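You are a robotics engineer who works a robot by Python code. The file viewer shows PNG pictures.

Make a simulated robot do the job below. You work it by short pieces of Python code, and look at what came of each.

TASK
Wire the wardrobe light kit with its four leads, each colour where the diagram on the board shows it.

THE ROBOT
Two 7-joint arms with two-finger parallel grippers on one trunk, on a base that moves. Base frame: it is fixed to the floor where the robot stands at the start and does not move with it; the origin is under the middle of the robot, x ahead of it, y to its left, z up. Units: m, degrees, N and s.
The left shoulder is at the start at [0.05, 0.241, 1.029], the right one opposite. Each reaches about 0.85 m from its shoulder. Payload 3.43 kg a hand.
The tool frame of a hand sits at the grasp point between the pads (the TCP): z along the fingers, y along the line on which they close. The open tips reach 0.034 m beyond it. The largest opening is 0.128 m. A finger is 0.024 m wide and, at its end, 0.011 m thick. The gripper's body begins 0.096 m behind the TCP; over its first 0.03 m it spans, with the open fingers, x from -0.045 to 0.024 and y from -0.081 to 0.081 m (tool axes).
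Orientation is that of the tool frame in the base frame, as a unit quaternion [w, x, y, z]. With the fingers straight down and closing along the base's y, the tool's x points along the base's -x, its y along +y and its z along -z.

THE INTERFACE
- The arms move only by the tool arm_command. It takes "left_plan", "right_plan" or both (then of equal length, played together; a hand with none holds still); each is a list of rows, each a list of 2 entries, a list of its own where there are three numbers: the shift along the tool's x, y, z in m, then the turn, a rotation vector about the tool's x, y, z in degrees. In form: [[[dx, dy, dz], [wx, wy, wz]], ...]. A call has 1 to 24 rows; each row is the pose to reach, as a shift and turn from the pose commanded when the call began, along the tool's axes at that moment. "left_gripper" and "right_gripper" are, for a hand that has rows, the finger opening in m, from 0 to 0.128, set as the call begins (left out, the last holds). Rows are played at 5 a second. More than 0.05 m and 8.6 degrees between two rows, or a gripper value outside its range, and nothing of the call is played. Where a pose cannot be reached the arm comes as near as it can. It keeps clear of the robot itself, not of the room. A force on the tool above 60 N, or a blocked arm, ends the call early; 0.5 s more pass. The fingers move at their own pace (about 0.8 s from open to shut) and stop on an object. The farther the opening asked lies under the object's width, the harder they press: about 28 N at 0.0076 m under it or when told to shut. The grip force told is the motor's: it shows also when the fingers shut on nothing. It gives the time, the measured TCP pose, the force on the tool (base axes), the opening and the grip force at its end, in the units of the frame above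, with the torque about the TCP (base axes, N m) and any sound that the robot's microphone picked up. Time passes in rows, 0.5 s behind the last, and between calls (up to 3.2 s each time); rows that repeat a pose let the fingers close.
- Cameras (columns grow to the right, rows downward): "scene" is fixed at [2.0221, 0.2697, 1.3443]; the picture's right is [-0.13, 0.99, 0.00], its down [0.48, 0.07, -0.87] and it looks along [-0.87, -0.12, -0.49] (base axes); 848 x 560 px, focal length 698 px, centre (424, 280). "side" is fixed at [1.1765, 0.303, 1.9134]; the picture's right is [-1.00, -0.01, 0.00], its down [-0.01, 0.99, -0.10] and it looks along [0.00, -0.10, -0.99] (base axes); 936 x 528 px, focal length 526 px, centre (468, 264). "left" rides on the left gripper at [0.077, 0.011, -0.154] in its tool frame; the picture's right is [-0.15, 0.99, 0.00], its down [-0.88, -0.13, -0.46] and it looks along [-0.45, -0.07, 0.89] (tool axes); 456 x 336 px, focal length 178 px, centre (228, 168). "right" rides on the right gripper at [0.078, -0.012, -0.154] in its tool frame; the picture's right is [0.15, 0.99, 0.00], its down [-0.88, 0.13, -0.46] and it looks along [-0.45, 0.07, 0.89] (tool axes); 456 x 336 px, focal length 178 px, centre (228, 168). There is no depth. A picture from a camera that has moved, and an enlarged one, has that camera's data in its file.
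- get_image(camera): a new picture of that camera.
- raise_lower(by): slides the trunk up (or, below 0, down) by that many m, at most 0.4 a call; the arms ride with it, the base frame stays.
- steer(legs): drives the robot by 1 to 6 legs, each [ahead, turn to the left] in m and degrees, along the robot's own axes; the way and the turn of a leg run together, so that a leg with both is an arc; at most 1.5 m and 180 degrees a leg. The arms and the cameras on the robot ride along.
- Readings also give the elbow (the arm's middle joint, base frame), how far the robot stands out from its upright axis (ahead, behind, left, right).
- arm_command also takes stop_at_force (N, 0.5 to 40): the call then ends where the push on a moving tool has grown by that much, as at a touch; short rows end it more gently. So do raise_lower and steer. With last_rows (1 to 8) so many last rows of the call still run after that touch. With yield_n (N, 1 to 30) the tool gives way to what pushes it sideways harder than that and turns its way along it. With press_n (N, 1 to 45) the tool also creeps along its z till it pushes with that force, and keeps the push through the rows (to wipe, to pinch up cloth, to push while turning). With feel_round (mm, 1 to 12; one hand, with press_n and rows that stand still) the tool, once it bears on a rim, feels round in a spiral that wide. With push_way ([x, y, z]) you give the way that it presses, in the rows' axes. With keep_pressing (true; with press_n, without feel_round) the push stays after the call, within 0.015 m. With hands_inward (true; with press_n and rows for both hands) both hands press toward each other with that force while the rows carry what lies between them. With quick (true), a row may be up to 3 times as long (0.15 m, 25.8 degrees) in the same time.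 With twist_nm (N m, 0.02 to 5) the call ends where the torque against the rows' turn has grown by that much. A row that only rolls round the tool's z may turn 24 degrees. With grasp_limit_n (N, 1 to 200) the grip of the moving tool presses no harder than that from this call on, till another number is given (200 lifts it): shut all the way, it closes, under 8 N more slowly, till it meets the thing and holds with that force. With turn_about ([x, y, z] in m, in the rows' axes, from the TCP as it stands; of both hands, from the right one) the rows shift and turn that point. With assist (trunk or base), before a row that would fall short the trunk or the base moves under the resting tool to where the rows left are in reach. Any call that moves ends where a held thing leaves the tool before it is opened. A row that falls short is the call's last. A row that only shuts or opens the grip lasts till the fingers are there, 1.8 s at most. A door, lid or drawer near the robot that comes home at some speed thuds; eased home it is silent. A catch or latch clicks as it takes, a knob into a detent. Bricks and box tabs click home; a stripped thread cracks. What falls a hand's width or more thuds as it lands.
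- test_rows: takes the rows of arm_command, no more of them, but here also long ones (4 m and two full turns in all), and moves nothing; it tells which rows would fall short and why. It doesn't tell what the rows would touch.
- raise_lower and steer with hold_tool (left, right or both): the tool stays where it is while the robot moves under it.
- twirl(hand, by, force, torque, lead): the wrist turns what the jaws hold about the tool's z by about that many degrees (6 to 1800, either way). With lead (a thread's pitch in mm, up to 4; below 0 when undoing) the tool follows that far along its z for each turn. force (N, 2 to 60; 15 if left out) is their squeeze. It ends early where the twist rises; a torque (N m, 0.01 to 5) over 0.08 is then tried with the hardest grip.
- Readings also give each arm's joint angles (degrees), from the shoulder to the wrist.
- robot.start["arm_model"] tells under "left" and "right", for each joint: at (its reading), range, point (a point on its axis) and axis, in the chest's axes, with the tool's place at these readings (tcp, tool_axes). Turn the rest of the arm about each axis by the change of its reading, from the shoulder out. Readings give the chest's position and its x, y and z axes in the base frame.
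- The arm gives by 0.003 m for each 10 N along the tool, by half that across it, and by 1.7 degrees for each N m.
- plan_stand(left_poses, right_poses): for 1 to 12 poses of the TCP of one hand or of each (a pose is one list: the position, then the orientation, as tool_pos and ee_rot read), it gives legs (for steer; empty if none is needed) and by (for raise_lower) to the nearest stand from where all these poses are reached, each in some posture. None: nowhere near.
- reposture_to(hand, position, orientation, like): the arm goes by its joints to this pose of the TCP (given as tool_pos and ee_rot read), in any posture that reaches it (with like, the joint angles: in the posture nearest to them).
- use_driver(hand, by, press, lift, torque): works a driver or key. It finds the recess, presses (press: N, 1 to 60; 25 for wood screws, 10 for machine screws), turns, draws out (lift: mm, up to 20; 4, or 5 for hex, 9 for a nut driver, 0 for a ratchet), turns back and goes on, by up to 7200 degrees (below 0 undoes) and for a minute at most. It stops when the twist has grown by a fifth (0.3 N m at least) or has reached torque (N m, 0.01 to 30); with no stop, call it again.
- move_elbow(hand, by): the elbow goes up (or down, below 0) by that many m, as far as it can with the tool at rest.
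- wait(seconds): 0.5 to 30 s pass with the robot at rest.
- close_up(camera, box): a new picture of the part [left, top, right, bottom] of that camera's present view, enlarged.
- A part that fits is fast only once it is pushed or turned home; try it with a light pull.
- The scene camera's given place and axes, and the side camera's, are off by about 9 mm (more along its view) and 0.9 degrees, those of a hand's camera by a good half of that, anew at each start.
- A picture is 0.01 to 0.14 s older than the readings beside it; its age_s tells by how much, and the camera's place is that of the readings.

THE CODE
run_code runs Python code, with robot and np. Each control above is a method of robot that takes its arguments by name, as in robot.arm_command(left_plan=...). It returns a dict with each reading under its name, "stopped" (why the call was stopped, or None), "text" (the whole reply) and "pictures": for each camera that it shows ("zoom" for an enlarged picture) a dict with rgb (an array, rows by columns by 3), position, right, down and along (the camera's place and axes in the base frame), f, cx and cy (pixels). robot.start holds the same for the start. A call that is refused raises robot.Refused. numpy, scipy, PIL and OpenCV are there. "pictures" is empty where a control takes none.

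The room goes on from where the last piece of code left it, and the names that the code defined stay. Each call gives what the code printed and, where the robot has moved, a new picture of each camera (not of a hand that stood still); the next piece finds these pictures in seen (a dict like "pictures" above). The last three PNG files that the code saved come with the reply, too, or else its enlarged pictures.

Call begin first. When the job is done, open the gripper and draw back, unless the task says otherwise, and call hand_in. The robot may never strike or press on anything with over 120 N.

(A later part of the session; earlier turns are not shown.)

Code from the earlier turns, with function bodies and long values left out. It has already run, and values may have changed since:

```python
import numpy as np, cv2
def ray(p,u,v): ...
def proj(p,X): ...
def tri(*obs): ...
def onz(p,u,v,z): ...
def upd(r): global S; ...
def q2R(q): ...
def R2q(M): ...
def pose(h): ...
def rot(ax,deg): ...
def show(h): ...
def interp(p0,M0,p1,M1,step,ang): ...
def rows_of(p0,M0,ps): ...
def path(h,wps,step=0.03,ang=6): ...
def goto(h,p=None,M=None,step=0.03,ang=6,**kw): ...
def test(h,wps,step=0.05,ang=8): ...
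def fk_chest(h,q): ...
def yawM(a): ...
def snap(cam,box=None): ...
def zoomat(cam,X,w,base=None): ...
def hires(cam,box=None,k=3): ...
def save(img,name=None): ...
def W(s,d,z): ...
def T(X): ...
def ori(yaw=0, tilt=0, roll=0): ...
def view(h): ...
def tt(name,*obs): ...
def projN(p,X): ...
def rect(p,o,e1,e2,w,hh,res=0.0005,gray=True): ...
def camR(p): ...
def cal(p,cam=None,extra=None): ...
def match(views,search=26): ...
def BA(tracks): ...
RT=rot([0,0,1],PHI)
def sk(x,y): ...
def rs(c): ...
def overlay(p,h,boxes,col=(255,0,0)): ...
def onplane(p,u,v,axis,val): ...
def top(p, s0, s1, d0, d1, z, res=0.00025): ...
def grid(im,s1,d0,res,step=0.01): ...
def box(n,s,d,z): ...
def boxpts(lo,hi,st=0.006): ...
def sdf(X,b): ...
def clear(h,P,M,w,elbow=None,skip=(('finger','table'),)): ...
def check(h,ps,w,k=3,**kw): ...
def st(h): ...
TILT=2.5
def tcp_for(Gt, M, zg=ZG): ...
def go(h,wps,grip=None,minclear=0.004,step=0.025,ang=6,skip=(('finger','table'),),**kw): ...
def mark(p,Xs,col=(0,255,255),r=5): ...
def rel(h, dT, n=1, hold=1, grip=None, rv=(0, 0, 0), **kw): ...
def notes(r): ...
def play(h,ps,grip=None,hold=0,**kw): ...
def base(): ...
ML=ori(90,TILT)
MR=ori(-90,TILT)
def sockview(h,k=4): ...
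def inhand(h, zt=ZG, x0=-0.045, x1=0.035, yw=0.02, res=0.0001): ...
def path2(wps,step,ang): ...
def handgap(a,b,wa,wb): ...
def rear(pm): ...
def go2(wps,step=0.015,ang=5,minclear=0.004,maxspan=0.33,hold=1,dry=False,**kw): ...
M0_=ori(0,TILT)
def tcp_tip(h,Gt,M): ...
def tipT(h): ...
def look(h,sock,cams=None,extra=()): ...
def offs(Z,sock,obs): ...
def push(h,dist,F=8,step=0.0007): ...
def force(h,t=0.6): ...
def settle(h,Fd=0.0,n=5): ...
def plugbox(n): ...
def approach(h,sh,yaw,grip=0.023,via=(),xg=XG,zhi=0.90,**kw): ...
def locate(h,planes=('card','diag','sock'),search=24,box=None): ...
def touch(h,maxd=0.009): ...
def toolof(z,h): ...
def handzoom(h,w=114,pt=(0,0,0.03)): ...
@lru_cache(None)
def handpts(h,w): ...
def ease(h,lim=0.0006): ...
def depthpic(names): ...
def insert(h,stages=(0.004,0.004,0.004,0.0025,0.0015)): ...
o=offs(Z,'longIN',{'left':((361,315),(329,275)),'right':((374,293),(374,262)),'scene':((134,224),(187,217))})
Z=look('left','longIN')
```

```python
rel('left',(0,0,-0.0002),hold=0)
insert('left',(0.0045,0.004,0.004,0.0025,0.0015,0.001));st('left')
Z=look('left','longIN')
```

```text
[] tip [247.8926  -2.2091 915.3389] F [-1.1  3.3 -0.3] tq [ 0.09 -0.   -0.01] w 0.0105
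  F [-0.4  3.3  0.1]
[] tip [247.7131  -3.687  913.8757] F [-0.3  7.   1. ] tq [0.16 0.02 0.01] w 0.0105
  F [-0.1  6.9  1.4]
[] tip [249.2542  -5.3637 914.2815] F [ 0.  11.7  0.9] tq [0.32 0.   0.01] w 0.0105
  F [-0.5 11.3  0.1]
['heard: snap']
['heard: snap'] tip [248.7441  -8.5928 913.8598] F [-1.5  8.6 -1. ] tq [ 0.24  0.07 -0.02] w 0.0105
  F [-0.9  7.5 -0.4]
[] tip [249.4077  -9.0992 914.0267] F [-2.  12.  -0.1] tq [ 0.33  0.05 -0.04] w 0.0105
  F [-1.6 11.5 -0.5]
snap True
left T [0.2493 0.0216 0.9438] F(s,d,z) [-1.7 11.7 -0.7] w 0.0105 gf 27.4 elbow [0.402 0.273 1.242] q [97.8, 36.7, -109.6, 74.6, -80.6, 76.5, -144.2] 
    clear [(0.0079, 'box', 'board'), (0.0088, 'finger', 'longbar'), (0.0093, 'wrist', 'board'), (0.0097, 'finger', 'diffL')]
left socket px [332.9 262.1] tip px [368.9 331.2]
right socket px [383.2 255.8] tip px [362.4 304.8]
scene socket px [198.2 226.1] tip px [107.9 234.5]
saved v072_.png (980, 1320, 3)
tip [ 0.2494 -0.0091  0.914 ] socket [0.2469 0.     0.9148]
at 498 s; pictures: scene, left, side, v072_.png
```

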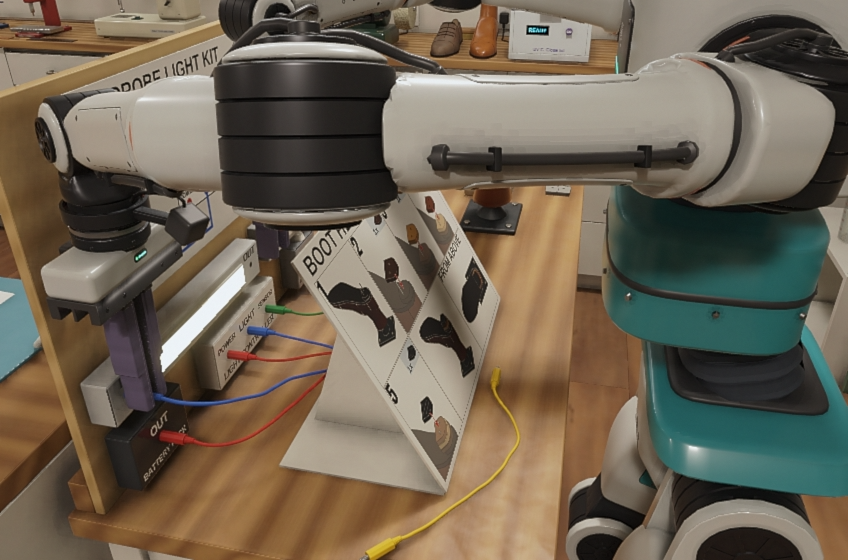

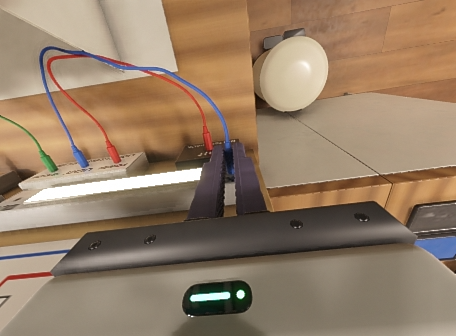

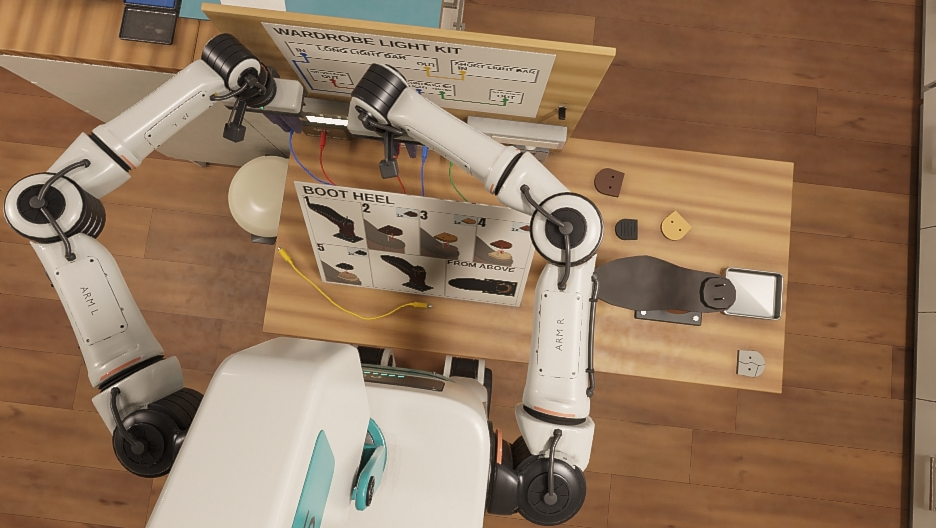

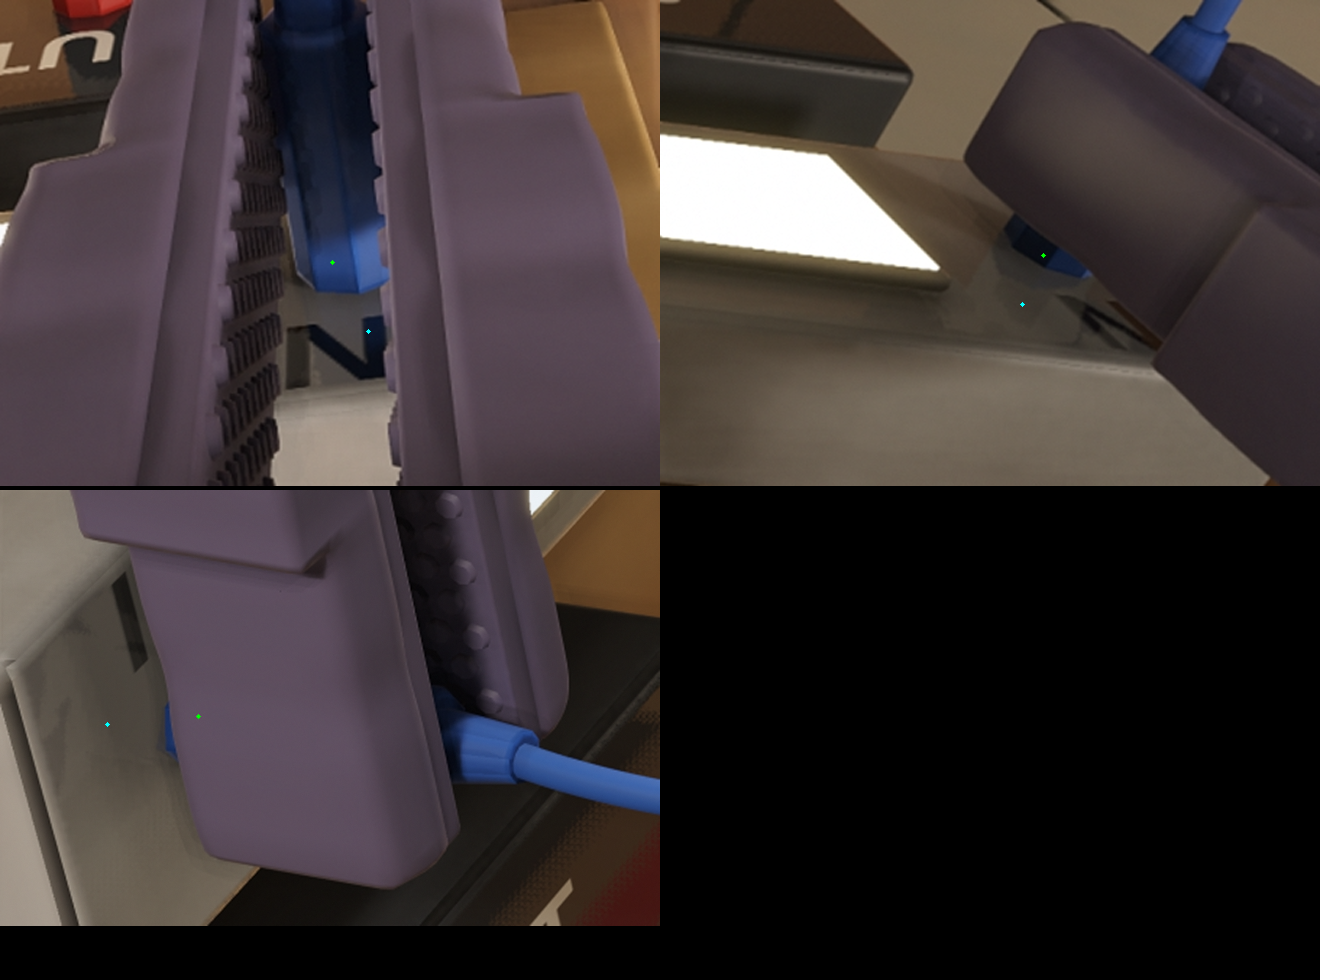

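```python
push('left',0.001,5,step=0.0005)
settle('left',-1.5,6);settle('left',2.0,3)
rel('left',(0,0,0),hold=3,grip=0.021)
go('left',[(pose('left')[0]+RT@np.array([0,0.004,0.02]),M0_),(W(0.247,0.06,1.02),M0_),(W(0.24,0.10,1.12),ori(20,TILT)),(W(0.24,0.22,1.16),ori(50,8))],step=0.015)
plugbox('longIN')
go('right',[(W(-0.05,0.09,1.11),ori(-20,TILT)),(W(-0.2,0.22,1.16),ori(-70,8))])
r=upd(robot.steer(legs=[[-0.11,0]]));base()
z=cal(snap('side',[250,215,470,339]),'side')
save(grid(top(z,-0.1,0.32,0.2,0.44,0.7855,0.0003),0.32,0.2,0.0003,0.01))
```

```text
[] tip [249.3894  -9.0654 913.9819] F [-0.1 12.6 -0.2] tq [0.31 0.06 0.01] w 0.0105
  F [ 0.4 11.6 -1.2] tip [249.4  -9.1 914. ]
  F [-0.8  9.5  0.6] tip [249.3  -9.1 914. ]
  F [ 0.6  6.7 -0.4] tip [249.4  -9.1 914. ]
  F [-1.2  2.5  0.3] tip [249.5  -9.1 914. ]
  F [-0.5  0.  -0.6] tip [249.3  -9.1 914. ]
  F [ 0.5 -2.8 -1.8] tip [249.4  -9.1 914.1]
  F [-0.  -1.6 -0.2] tip [248.9  -9.3 914.3]
  F [-0.4 -0.2 -0.1] tip [248.9  -9.2 914.3]
  F [-0.9  2.8  1. ] tip [248.9  -9.2 914.3]
left clear: [(0.0056, 'finger', 'diffL', 0), (0.0084, 'finger', 'longbar', 0), (0.0096, 'box', 'board', 0)] of 42
left T [0.2387 0.2222 1.1582] F(s,d,z) [-0.3  0.2  0.2] w 0.0204 gf 0.1 elbow [0.471 0.391 1.344] q [134.2, 54.2, -104.2, 119.3, -65.0, 100.3, -67.4] 
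    clear [(0.0991, 'finger', 'card'), (0.1832, 'finger', 'ribL'), (0.1974, 'body', 'board'), (0.2057, 'body', 'card')]
right clear: [(0.0436, 'finger', 'card', 23), (0.0495, 'box', 'board', 0), (0.0574, 'finger', 'longbar', 0)] of 43
right T [-0.2     0.2193  1.1595] F(s,d,z) [ 0.3 -1.4 -0.5] w 0.0206 gf 0.2 elbow [-0.447  0.348  1.368] q [131.2, 42.7, -101.5, 115.0, -61.3, 99.2, -40.3] 
    clear [(0.0875, 'finger', 'card'), (0.1425, 'finger', 'ribR'), (0.1607, 'finger', 'boot'), (0.1862, 'body', 'board')]
chest [-0.0101  0.6929  1.21  ] heading rel 0.18 trunk [-0.38, 0.021] None
saved v073_.png (800, 1400, 3)
at 521 s; pictures: scene, right, left, side, v073_.png
```

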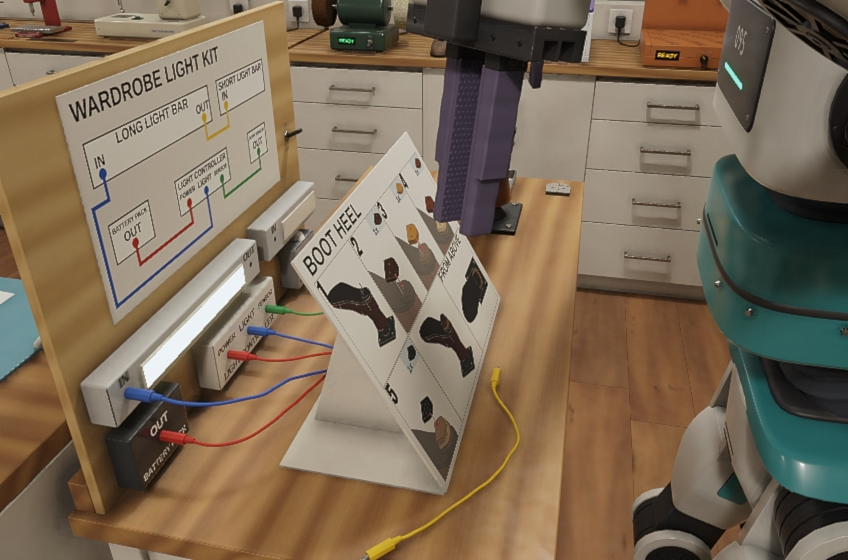

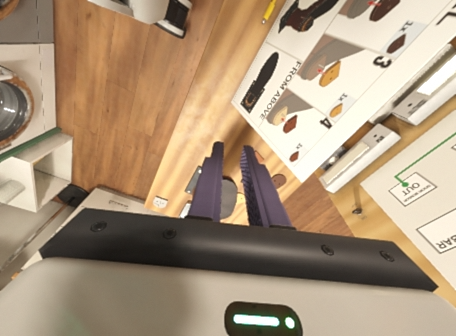

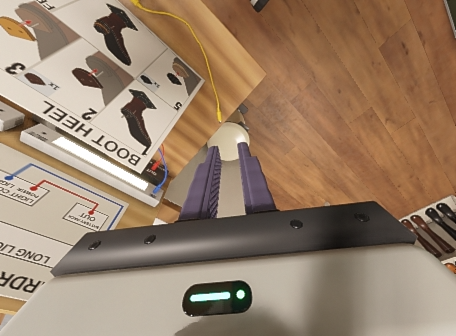

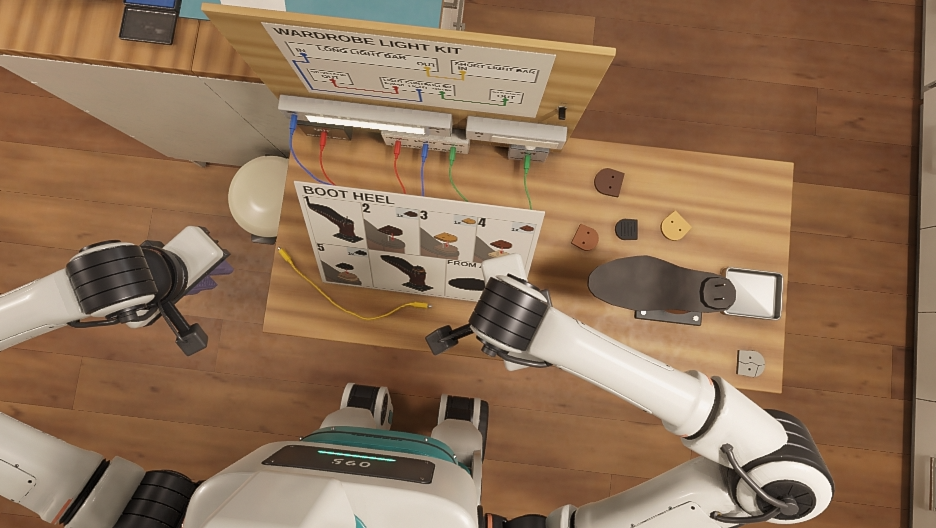

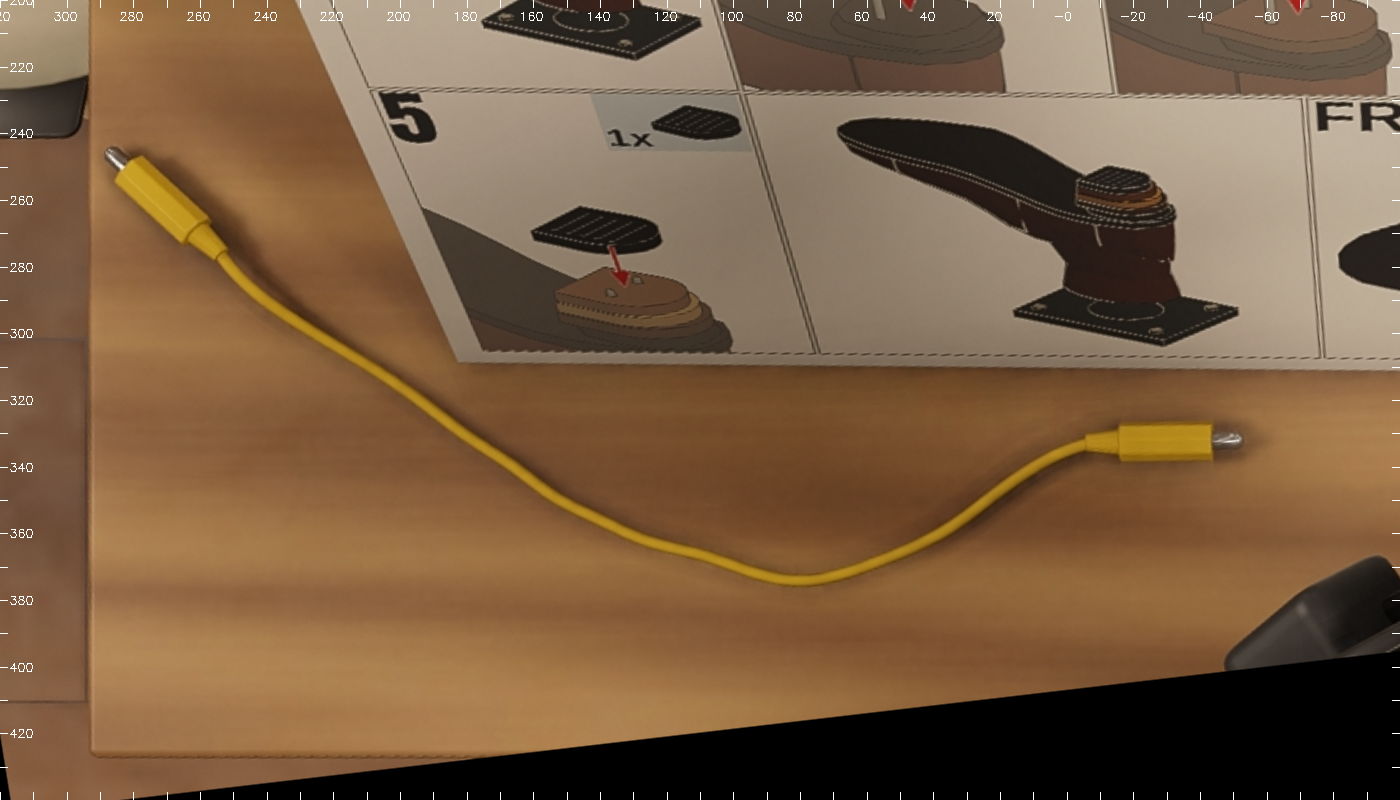

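```python
Me=ori(47.2,TILT)
approach('left',(0.2819,0.2504),47.2,via=[(W(0.275,0.30,1.05),Me)])
touch('left');save(inhand('left',0.029))
```

```text
every row is in reach
left clear: [(0.0162, 'body', 'card', 42), (0.0525, 'finger', 'card', 42), (0.0631, 'finger', 'base', 42)] of 43
left T [0.2657 0.2661 0.832 ] F(s,d,z) [-0.4 -0.6  0. ] w 0.0239 gf 0.1 elbow [0.463 0.435 1.214] q [95.0, 51.2, -123.1, 106.5, -98.5, 61.9, -75.8] 
    clear [(0.0153, 'body', 'card'), (0.0513, 'finger', 'card'), (0.062, 'finger', 'base'), (0.0646, 'flange', 'card')]
left clear: [(0.0151, 'body', 'card', 0), (0.0515, 'finger', 'card', 0), (0.0599, 'flange', 'card', 1)] of 2
left T [0.2671 0.2635 0.818 ] F(s,d,z) [ 0.1  0.4 -0.1] w 0.0239 gf 0.1 elbow [0.461 0.434 1.205] q [93.0, 50.8, -123.2, 105.0, -99.4, 59.9, -76.1] 
    clear [(0.0167, 'body', 'card'), (0.0528, 'finger', 'card'), (0.0609, 'flange', 'card'), (0.0615, 'finger', 'base')]
plug plane z_tool 0.03252530331960336
saved v074_.png (399, 799, 3)
touch True tcp z 0.8143 F [0.6, 0.6, 0.7]
saved v075_.png (399, 799, 3)
at 529 s; pictures: scene, left, side, v074_.png, v075_.png
```

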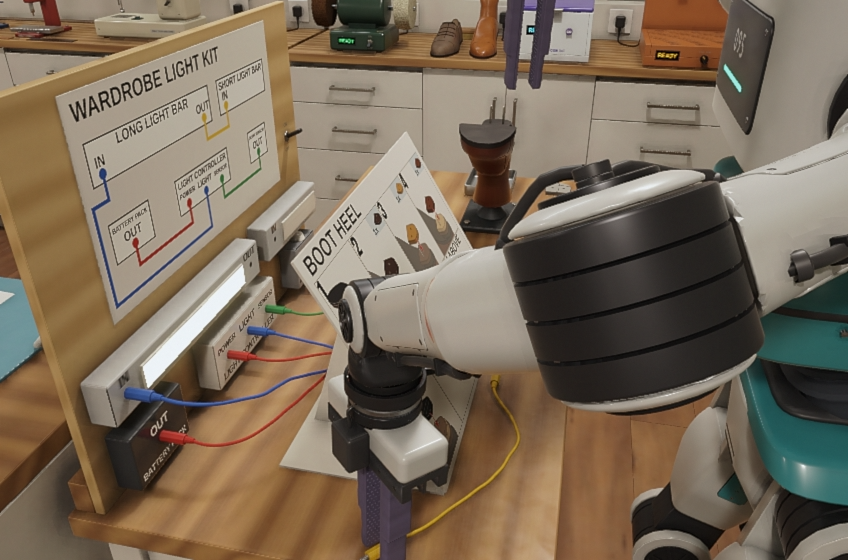

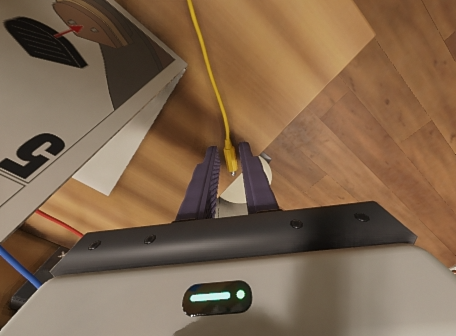

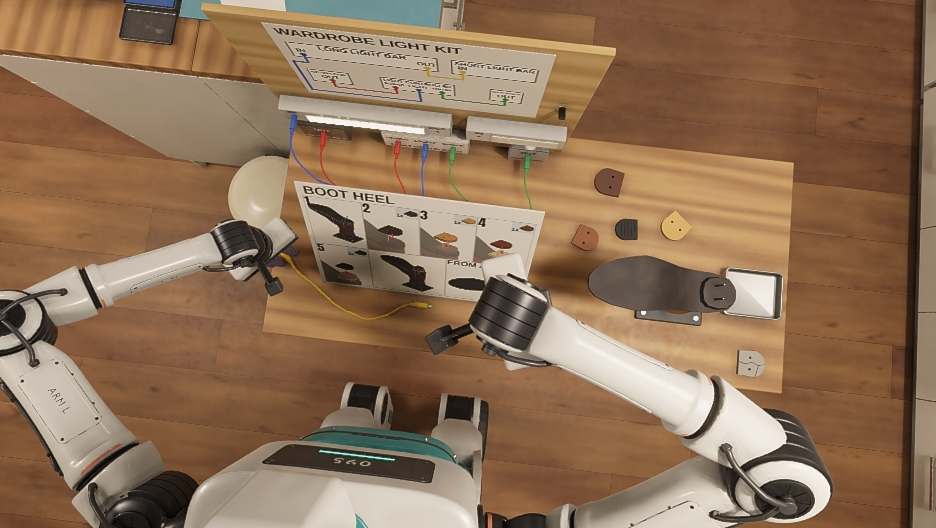

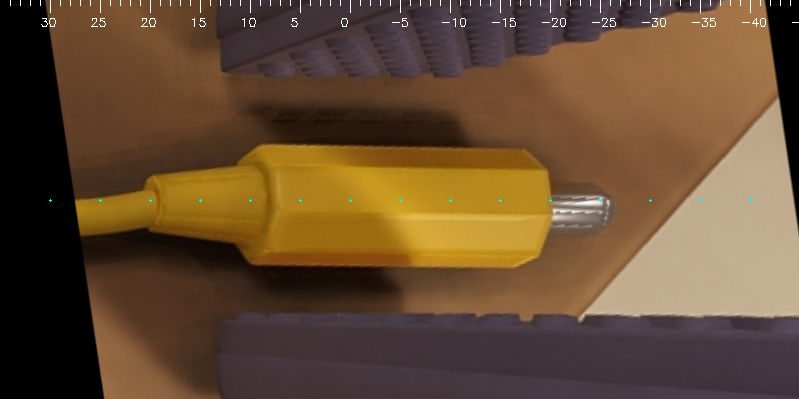

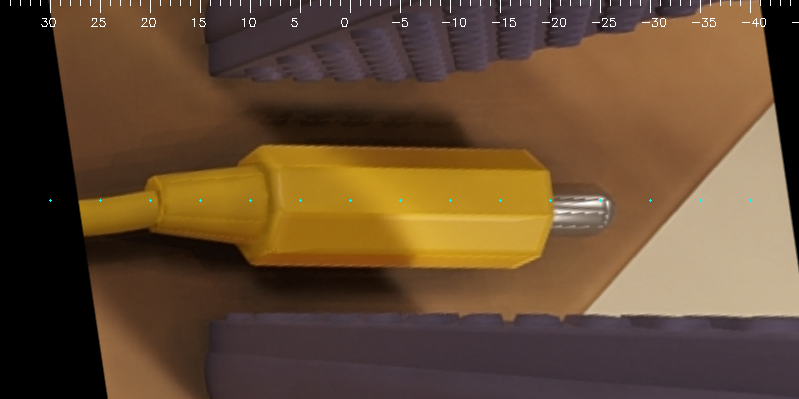

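```python
rel('left',(-0.0023,0.0024,0),n=2);rel('left',(0,0,0),hold=4,grip=0.0);st('left')
wps=[(W(0.27,0.272,0.85),Me),(W(0.29,0.35,0.865),ori(75,TILT)),(W(0.31,0.42,0.865),ori(98,TILT)),(W(0.365,0.43,0.865),ori(100,TILT))];test('left',wps)
go('left',wps,step=0.01,hold=2)
save(inhand('left',0.029))
z=cal(zoomat('side',W(0.04,0.35,0.786),156),'side')
save(grid(top(z,-0.05,0.13,0.29,0.41,0.7855,0.0002),0.13,0.29,0.0002,0.005))
```

```text
left T [0.2644 0.2665 0.8154] F(s,d,z) [ 0.3 -0.6  0.4] w 0.0106 gf 28.3 elbow [0.459 0.434 1.207] q [92.6, 50.6, -123.3, 105.3, -100.1, 59.7, -75.2] 
    clear [(0.0143, 'body', 'card'), (0.0549, 'finger', 'card'), (0.0599, 'flange', 'card'), (0.0627, 'finger', 'base')]
every row is in reach
left clear: [(0.0154, 'body', 'card', 0), (0.0561, 'finger', 'card', 0), (0.0634, 'flange', 'card', 0)] of 33
left T [0.3647 0.4295 0.8667] F(s,d,z) [-0.5  0.2 -0.3] w 0.0105 gf 28.0 elbow [0.54  0.642 1.198] q [94.6, 92.9, -120.3, 135.1, -110.7, 74.4, -34.7] 
    clear [(0.1859, 'body', 'table'), (0.2057, 'box', 'table'), (0.2068, 'finger', 'card'), (0.2081, 'finger', 'base')]
saved v076_.png (399, 799, 3)
saved v077_.png (600, 899, 3)
at 538 s; pictures: scene, left, side, v076_.png, v077_.png
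```

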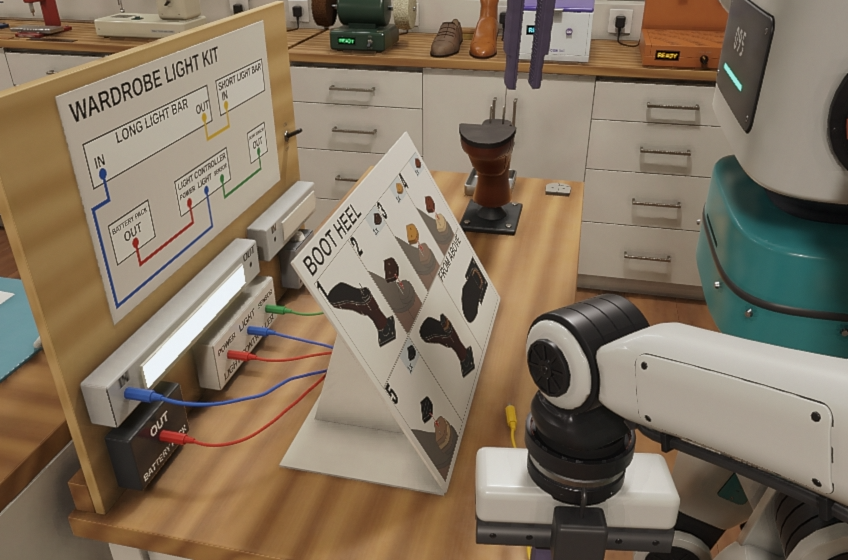

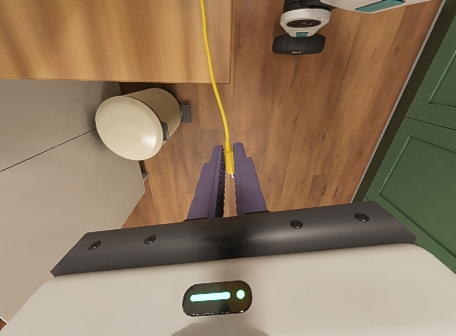

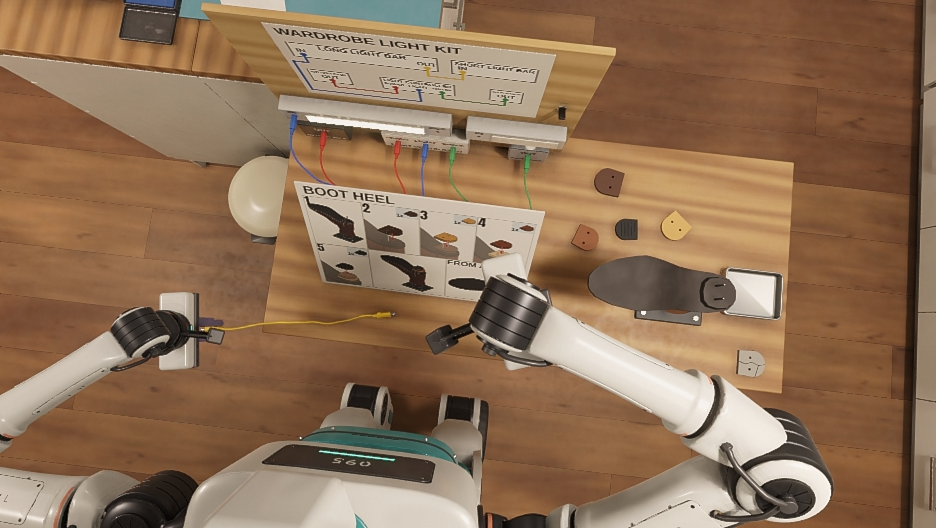

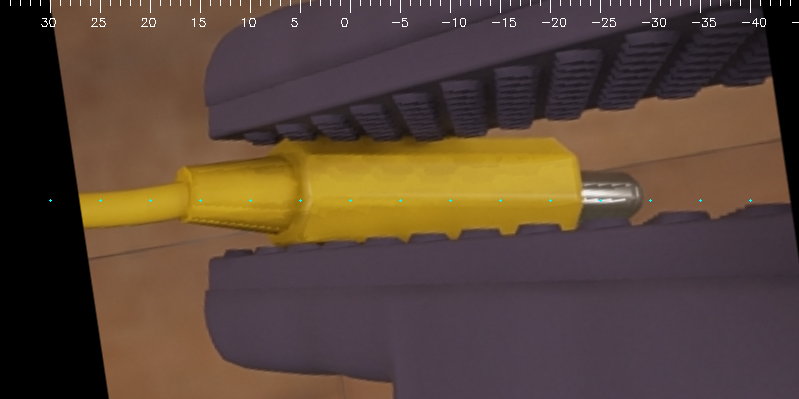

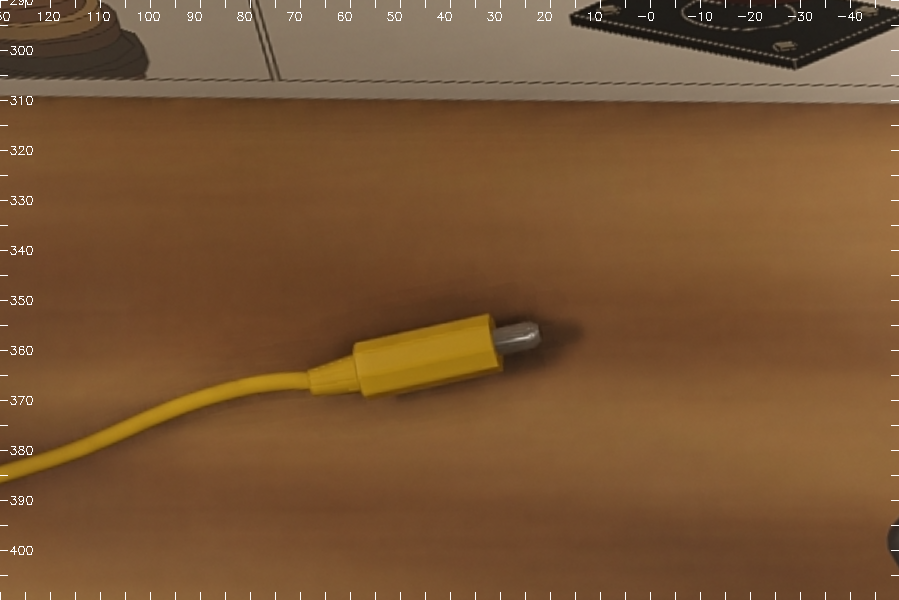

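```python
My=ori(-78,TILT)
wps=[(W(-0.05,0.365,1.10),My),(W(0.05,0.363,0.92),My)];test('right',wps)
go('right',wps,grip=0.023,step=0.02,hold=1)
za=cal(zoomat('scene',W(0.045,0.36,0.786),100),'scene');zb=cal(zoomat('right',W(0.045,0.36,0.786),76),'right')
save(mark(za,[W(0.022,0.3567,0.7855),W(0.068,0.3665,0.7855)]));save(cv2.resize(mark(zb,[W(0.022,0.3567,0.7855),W(0.068,0.3665,0.7855)]),None,fx=2,fy=2))
```

```text
every row is in reach
right clear: [(0.0745, 'finger', 'card', 46), (0.0988, 'body', 'card', 46), (0.1024, 'body', 'ribL', 46)] of 47
right T [0.0504 0.3623 0.9184] F(s,d,z) [-0.4  0.6 -0.2] w 0.0235 gf 0.1 elbow [-0.211  0.344  1.288] q [106.9, -4.4, -114.4, 100.6, -76.5, 65.0, -3.8] 
    clear [(0.0727, 'finger', 'card'), (0.0974, 'body', 'card'), (0.1012, 'body', 'ribL'), (0.1045, 'finger', 'base')]
saved v078_.png (560, 848, 3)
saved v079_.png (672, 912, 3)
at 542 s; pictures: scene, right, side, v078_.png, v079_.png
```

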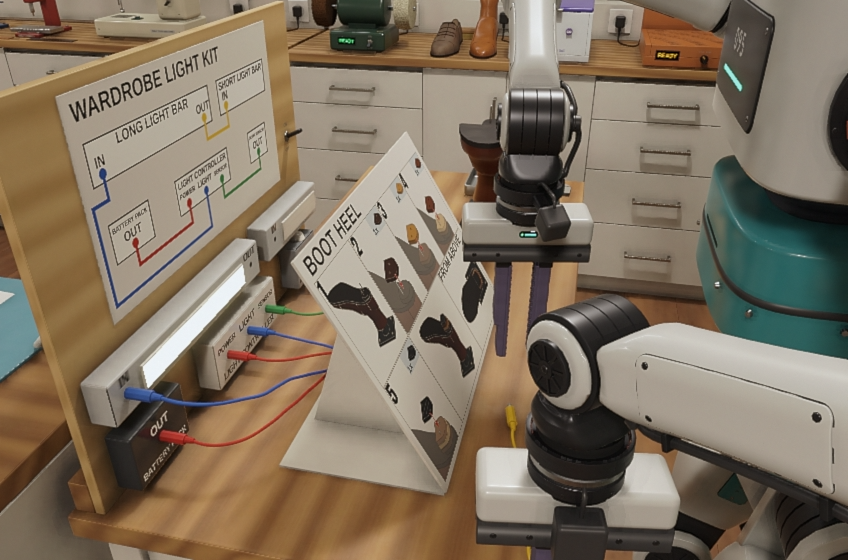

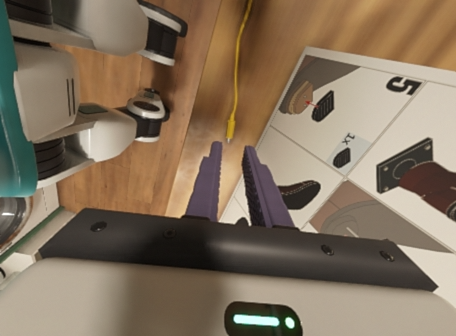

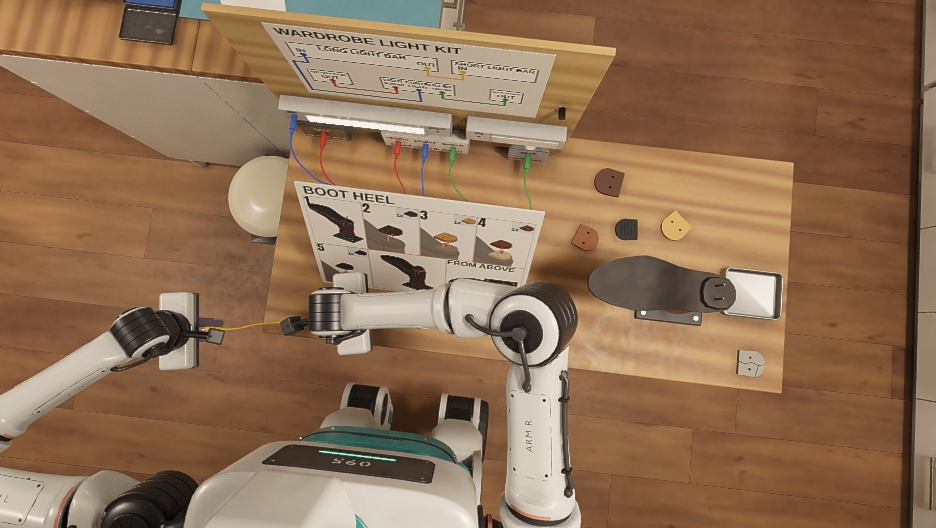

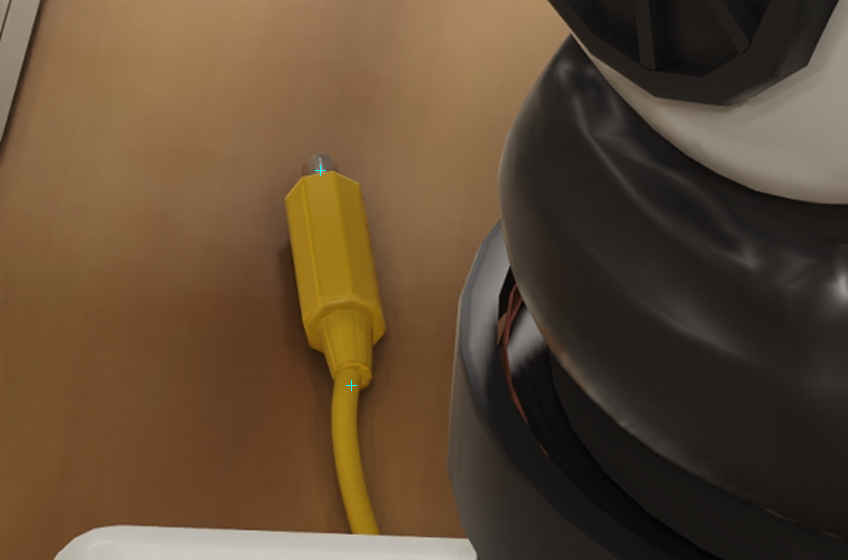

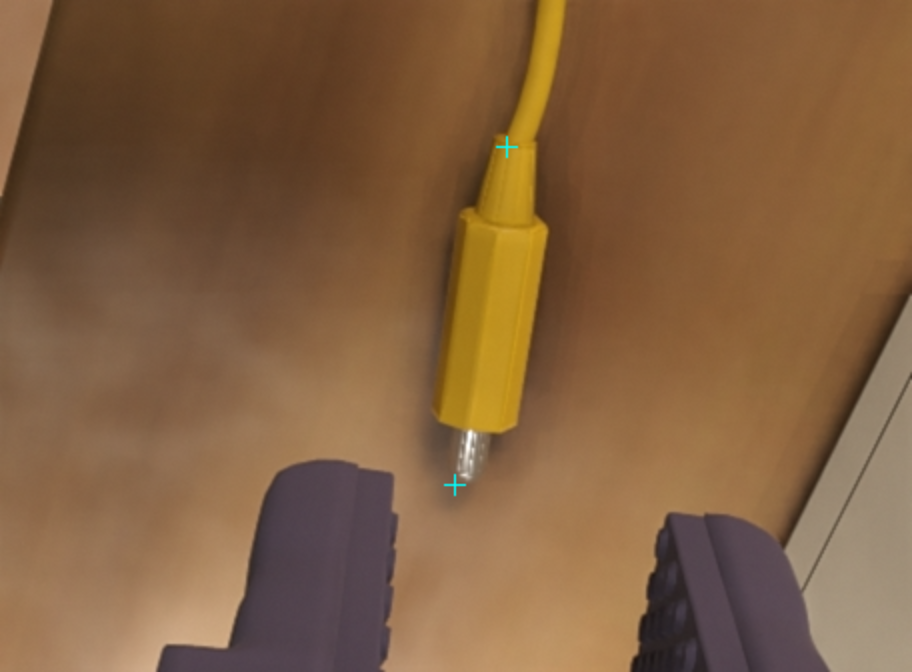

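```python
approach('right',(0.031,0.3585),-78,zhi=0.87)
touch('right');save(inhand('right',0.029))
```

```text
every row is in reach
right clear: [(0.0309, 'finger', 'card', 11), (0.0324, 'finger', 'base', 11), (0.0552, 'body', 'card', 11)] of 12
right T [0.0523 0.362  0.833 ] F(s,d,z) [ 0.2 -0.2 -0.2] w 0.0235 gf 0.0 elbow [-0.18  0.34  1.24] q [98.6, -9.2, -123.4, 95.5, -83.5, 57.3, -1.8] 
    clear [(0.0295, 'finger', 'card'), (0.031, 'finger', 'base'), (0.0539, 'body', 'card'), (0.094, 'box', 'card')]
right clear: [(0.0263, 'finger', 'card', 1), (0.0276, 'finger', 'base', 1), (0.047, 'body', 'card', 1)] of 2
right T [0.0505 0.3628 0.8198] F(s,d,z) [-0.2 -0.3  0.6] w 0.0235 gf 0.0 elbow [-0.187  0.338  1.222] q [95.0, -8.5, -123.2, 95.0, -87.9, 58.4, -0.4] 
    clear [(0.0258, 'finger', 'card'), (0.0272, 'finger', 'base'), (0.0493, 'body', 'card'), (0.089, 'box', 'card')]
plug plane z_tool 0.03433572916666667
saved v080_.png (399, 799, 3)
touch True tcp z 0.8135 F [0.2, 0.1, -0.7]
saved v081_.png (399, 799, 3)
at 549 s; pictures: scene, right, side, v080_.png, v081_.png
```

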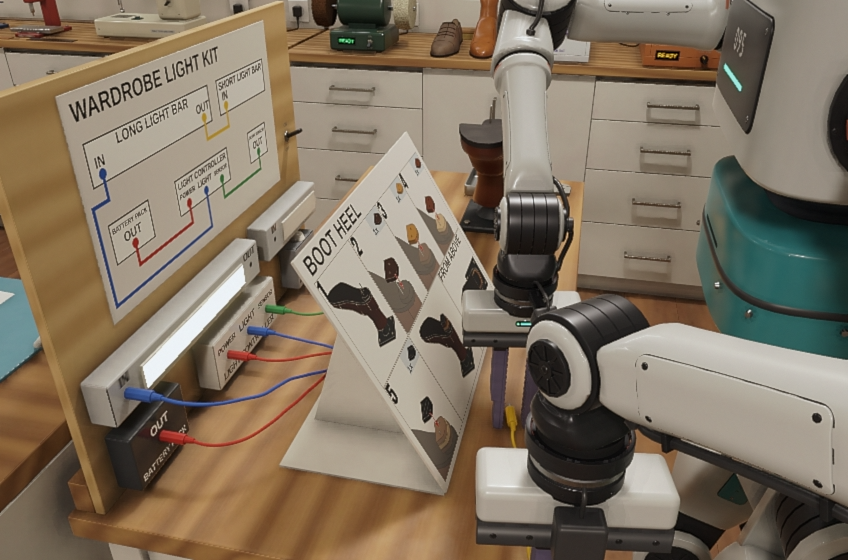

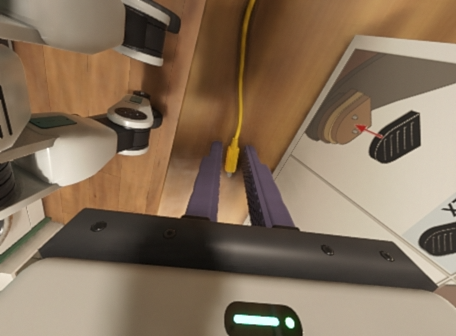

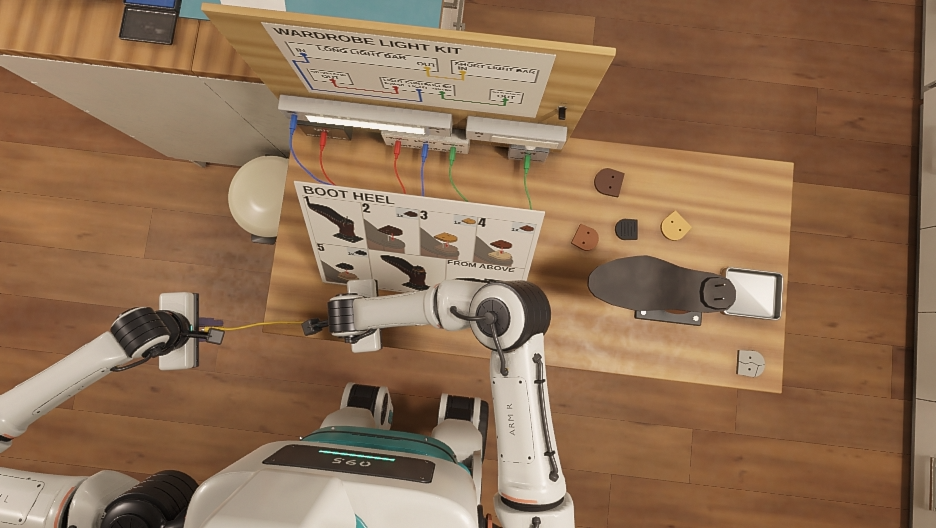

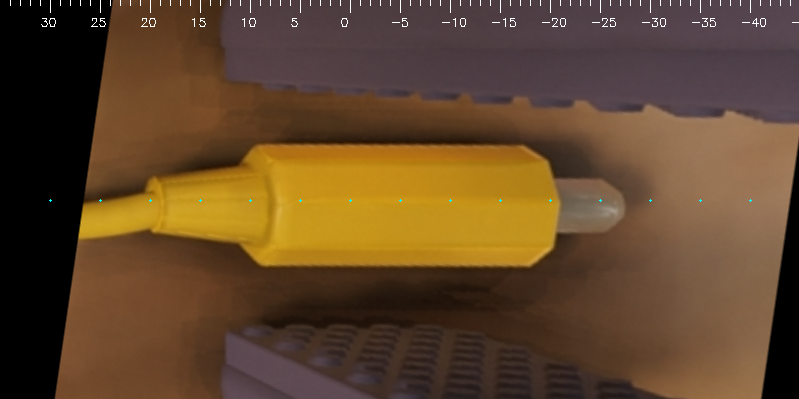

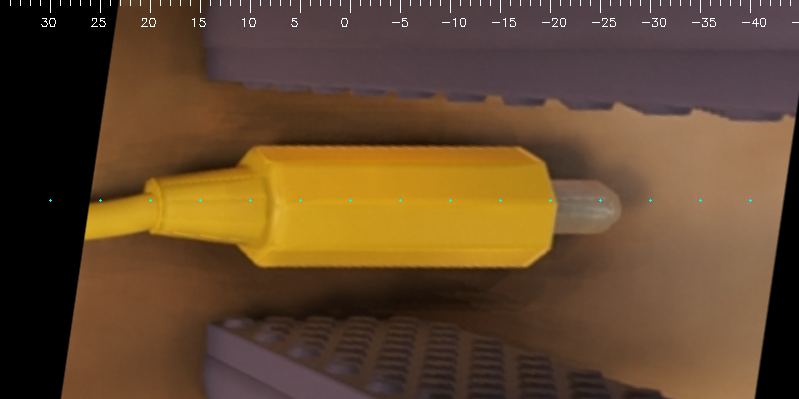

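```python
rel('right',(0.003,0.0005,0),n=2);rel('right',(0,0,0),hold=4,grip=0.0);st('right');save(inhand('right',0.029))
go2([((W(0.345,0.41,0.875),ori(95,TILT)),(W(0.055,0.366,0.87),ori(-82,TILT))),((W(0.26,0.35,1.03),ML),(W(-0.04,0.35,1.03),MR)),((W(0.10,0.30,1.18),ori(90,8)),(W(-0.19,0.30,1.18),ori(-90,8)))],step=0.02,maxspan=0.296)
```

```text
right T [0.0533 0.3641 0.8146] F(s,d,z) [ 0.4 -0.2 -0.3] w 0.0106 gf 27.4 elbow [-0.184  0.34   1.221] q [94.8, -9.5, -123.9, 94.2, -87.8, 57.7, -0.2] 
    clear [(0.0335, 'finger', 'card'), (0.0348, 'finger', 'base'), (0.0478, 'body', 'card'), (0.0875, 'box', 'card')]
saved v082_.png (399, 799, 3)
left clear: [(0.1361, 'finger', 'card', 37), (0.1519, 'body', 'card', 32), (0.1547, 'finger', 'ribL', 46)] of 60
right clear: [(0.0341, 'finger', 'card', 0), (0.0356, 'finger', 'base', 0), (0.0519, 'body', 'card', 0)] of 60
hand gap 0.044 span max 0.287 end 0.264
every row is in reach
left T [0.0995 0.3005 1.1808] F(s,d,z) [-0.   1.   0.1] w 0.0105 gf 27.5 elbow [0.348 0.404 1.376] q [125.3, 25.0, -95.1, 97.3, -59.6, 103.6, -18.0] 
    clear [(0.1594, 'finger', 'card'), (0.1836, 'finger', 'ribL'), (0.2365, 'body', 'card'), (0.2641, 'box', 'card')]
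right T [-0.1919  0.3018  1.1798] F(s,d,z) [ 0.  -0.2  0.2] w 0.0106 gf 28.5 elbow [-0.42   0.446  1.376] q [131.7, 36.6, -103.1, 103.9, -59.0, 102.1, -25.8] 
    clear [(0.1597, 'finger', 'card'), (0.1854, 'finger', 'ribR'), (0.1855, 'finger', 'boot'), (0.2362, 'body', 'card')]
at 558 s; pictures: scene, right, left, side, v082_.png
```

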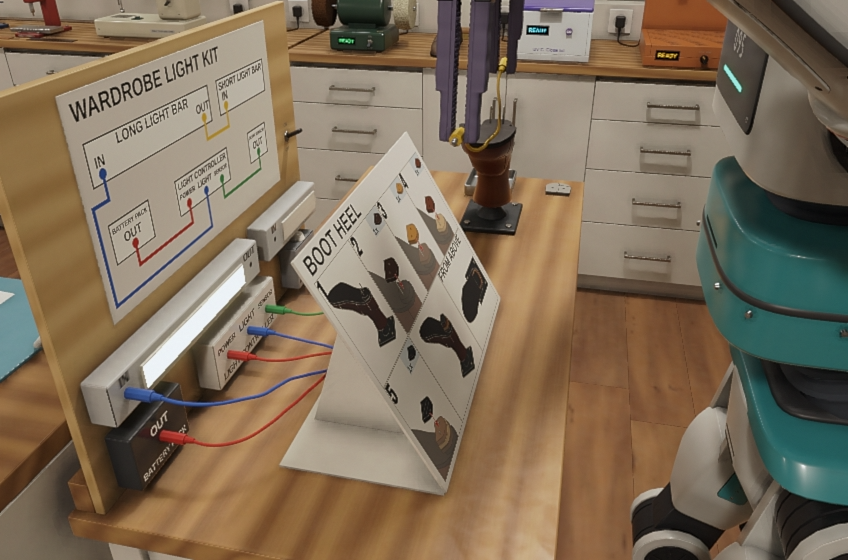

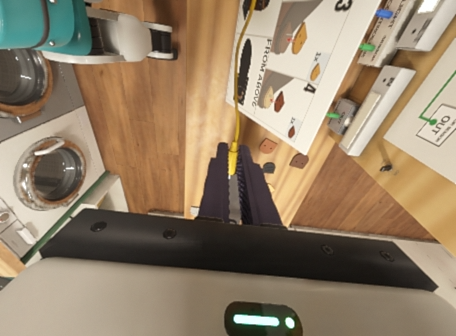

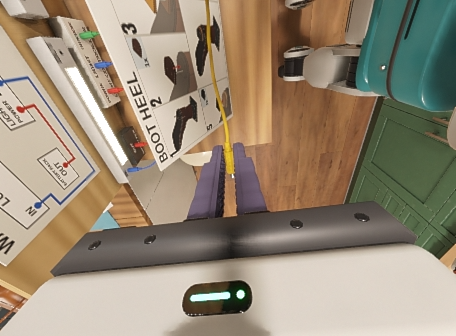

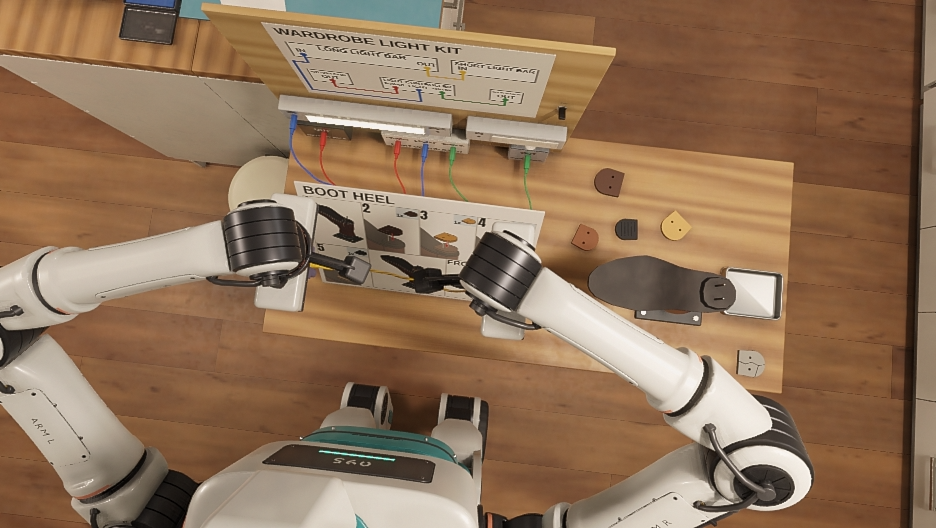

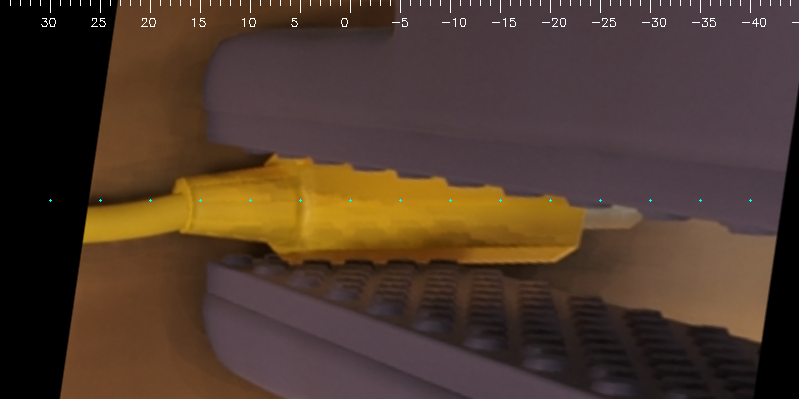

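```python
c,hd=base();r=upd(robot.steer(legs=[[c[1]-0.585,0]]));print(notes(r));base()
go2([((W(0.08,0.075,1.17),ori(90,8)),(W(-0.21,0.075,1.17),ori(-90,8))),((W(0.07,0.068,1.01),ML),(W(-0.21,0.068,1.01),MR))],step=0.02,maxspan=0.28)
go2([((W(0.025,0.066,0.995),ori(50,TILT)),(W(-0.22,0.066,1.0),ori(-50,TILT))),((W(-0.032,0.055,0.98),M0_),(W(-0.222,0.064,0.995),M0_))],step=0.012,ang=5,maxspan=0.28)
go('left',[(tcp_tip('left',(-0.032,0.012,0.92),M0_),M0_),(tcp_tip('left',(-0.032,0.005,0.9148),M0_),M0_)],step=0.005,hold=2,stop_at_force=4)
Z=look('left','longOUT')
```

```text
chest [-0.0099  0.6919  1.2078] heading rel 0.18 trunk [-0.379, 0.022] None
[]
chest [-0.0086  0.5857  1.2061] heading rel 0.28 trunk [-0.378, 0.023] None
left clear: [(0.027, 'body', 'board', 36), (0.0567, 'wrist', 'board', 36), (0.0589, 'finger', 'card', 30)] of 37
right clear: [(0.027, 'body', 'board', 36), (0.047, 'finger', 'toggle', 36), (0.0567, 'wrist', 'board', 36)] of 37
hand gap 0.043 span max 0.265 end 0.249
every row is in reach
left T [0.0699 0.0681 1.0109] F(s,d,z) [-0.1 -1.   0.1] w 0.0105 gf 27.3 elbow [0.302 0.242 1.273] q [103.5, 16.5, -103.6, 77.2, -76.4, 85.4, -31.9] 
    clear [(0.0273, 'body', 'board'), (0.0576, 'wrist', 'board'), (0.0604, 'flange', 'board'), (0.0605, 'finger', 'card')]
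right T [-0.2108  0.0696  1.0128] F(s,d,z) [-0.2 -0.4  0. ] w 0.0106 gf 28.3 elbow [-0.408  0.281  1.284] q [108.6, 34.6, -110.6, 86.8, -75.9, 83.4, -41.0] 
    clear [(0.0288, 'body', 'board'), (0.048, 'finger', 'toggle'), (0.0589, 'finger', 'card'), (0.0598, 'wrist', 'board')]
left clear: [(0.0235, 'body', 'board', 5), (0.0413, 'finger', 'diffL', 30), (0.0418, 'finger', 'longbar', 28)] of 31
right clear: [(0.0244, 'body', 'board', 6), (0.0468, 'finger', 'toggle', 4), (0.0487, 'box', 'board', 21)] of 31
hand gap 0.05 span max 0.247 end 0.191
every row is in reach
left T [-0.0326  0.0538  0.9791] F(s,d,z) [-0.4 -0.   0.3] w 0.0106 gf 27.5 elbow [0.213 0.228 1.241] q [97.0, 0.2, -100.0, 61.7, -81.2, 83.9, -119.8] 
    clear [(0.0402, 'finger', 'diffL'), (0.0408, 'finger', 'longbar'), (0.0414, 'box', 'board'), (0.0446, 'wrist', 'board')]
right T [-0.2213  0.061   0.9932] F(s,d,z) [ 0.5 -1.2 -0.2] w 0.0106 gf 28.0 elbow [-0.428  0.286  1.264] q [104.4, 38.7, -107.0, 88.5, -80.4, 81.0, -132.4] 
    clear [(0.048, 'finger', 'toggle'), (0.0493, 'box', 'board'), (0.051, 'finger', 'shortbar'), (0.0521, 'finger', 'diffS')]
left clear: [(0.0203, 'finger', 'diffL', 5), (0.0228, 'finger', 'longbar', 5), (0.0246, 'box', 'board', 5)] of 6
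left T [-0.0322  0.0368  0.9424] F(s,d,z) [ 0.9  0.4 -0.1] w 0.0106 gf 27.7 elbow [0.204 0.229 1.217] q [93.0, -1.7, -101.6, 56.2, -83.3, 80.5, -123.0] 
    clear [(0.0207, 'finger', 'diffL'), (0.0231, 'finger', 'longbar'), (0.0253, 'box', 'board'), (0.0298, 'wrist', 'board')]
left socket px [353.8 319.4] tip px [346.6 269. ]
right socket px [366.  301.3] tip px [378.7 263.2]
scene socket px [156.4 221.4] tip px [193.1 234.6]
saved v083_.png (980, 1320, 3)
tip [-0.032   0.0054  0.9133] socket [-0.032   0.      0.9148]
at 570 s; pictures: scene, right, left, side, v083_.png
```

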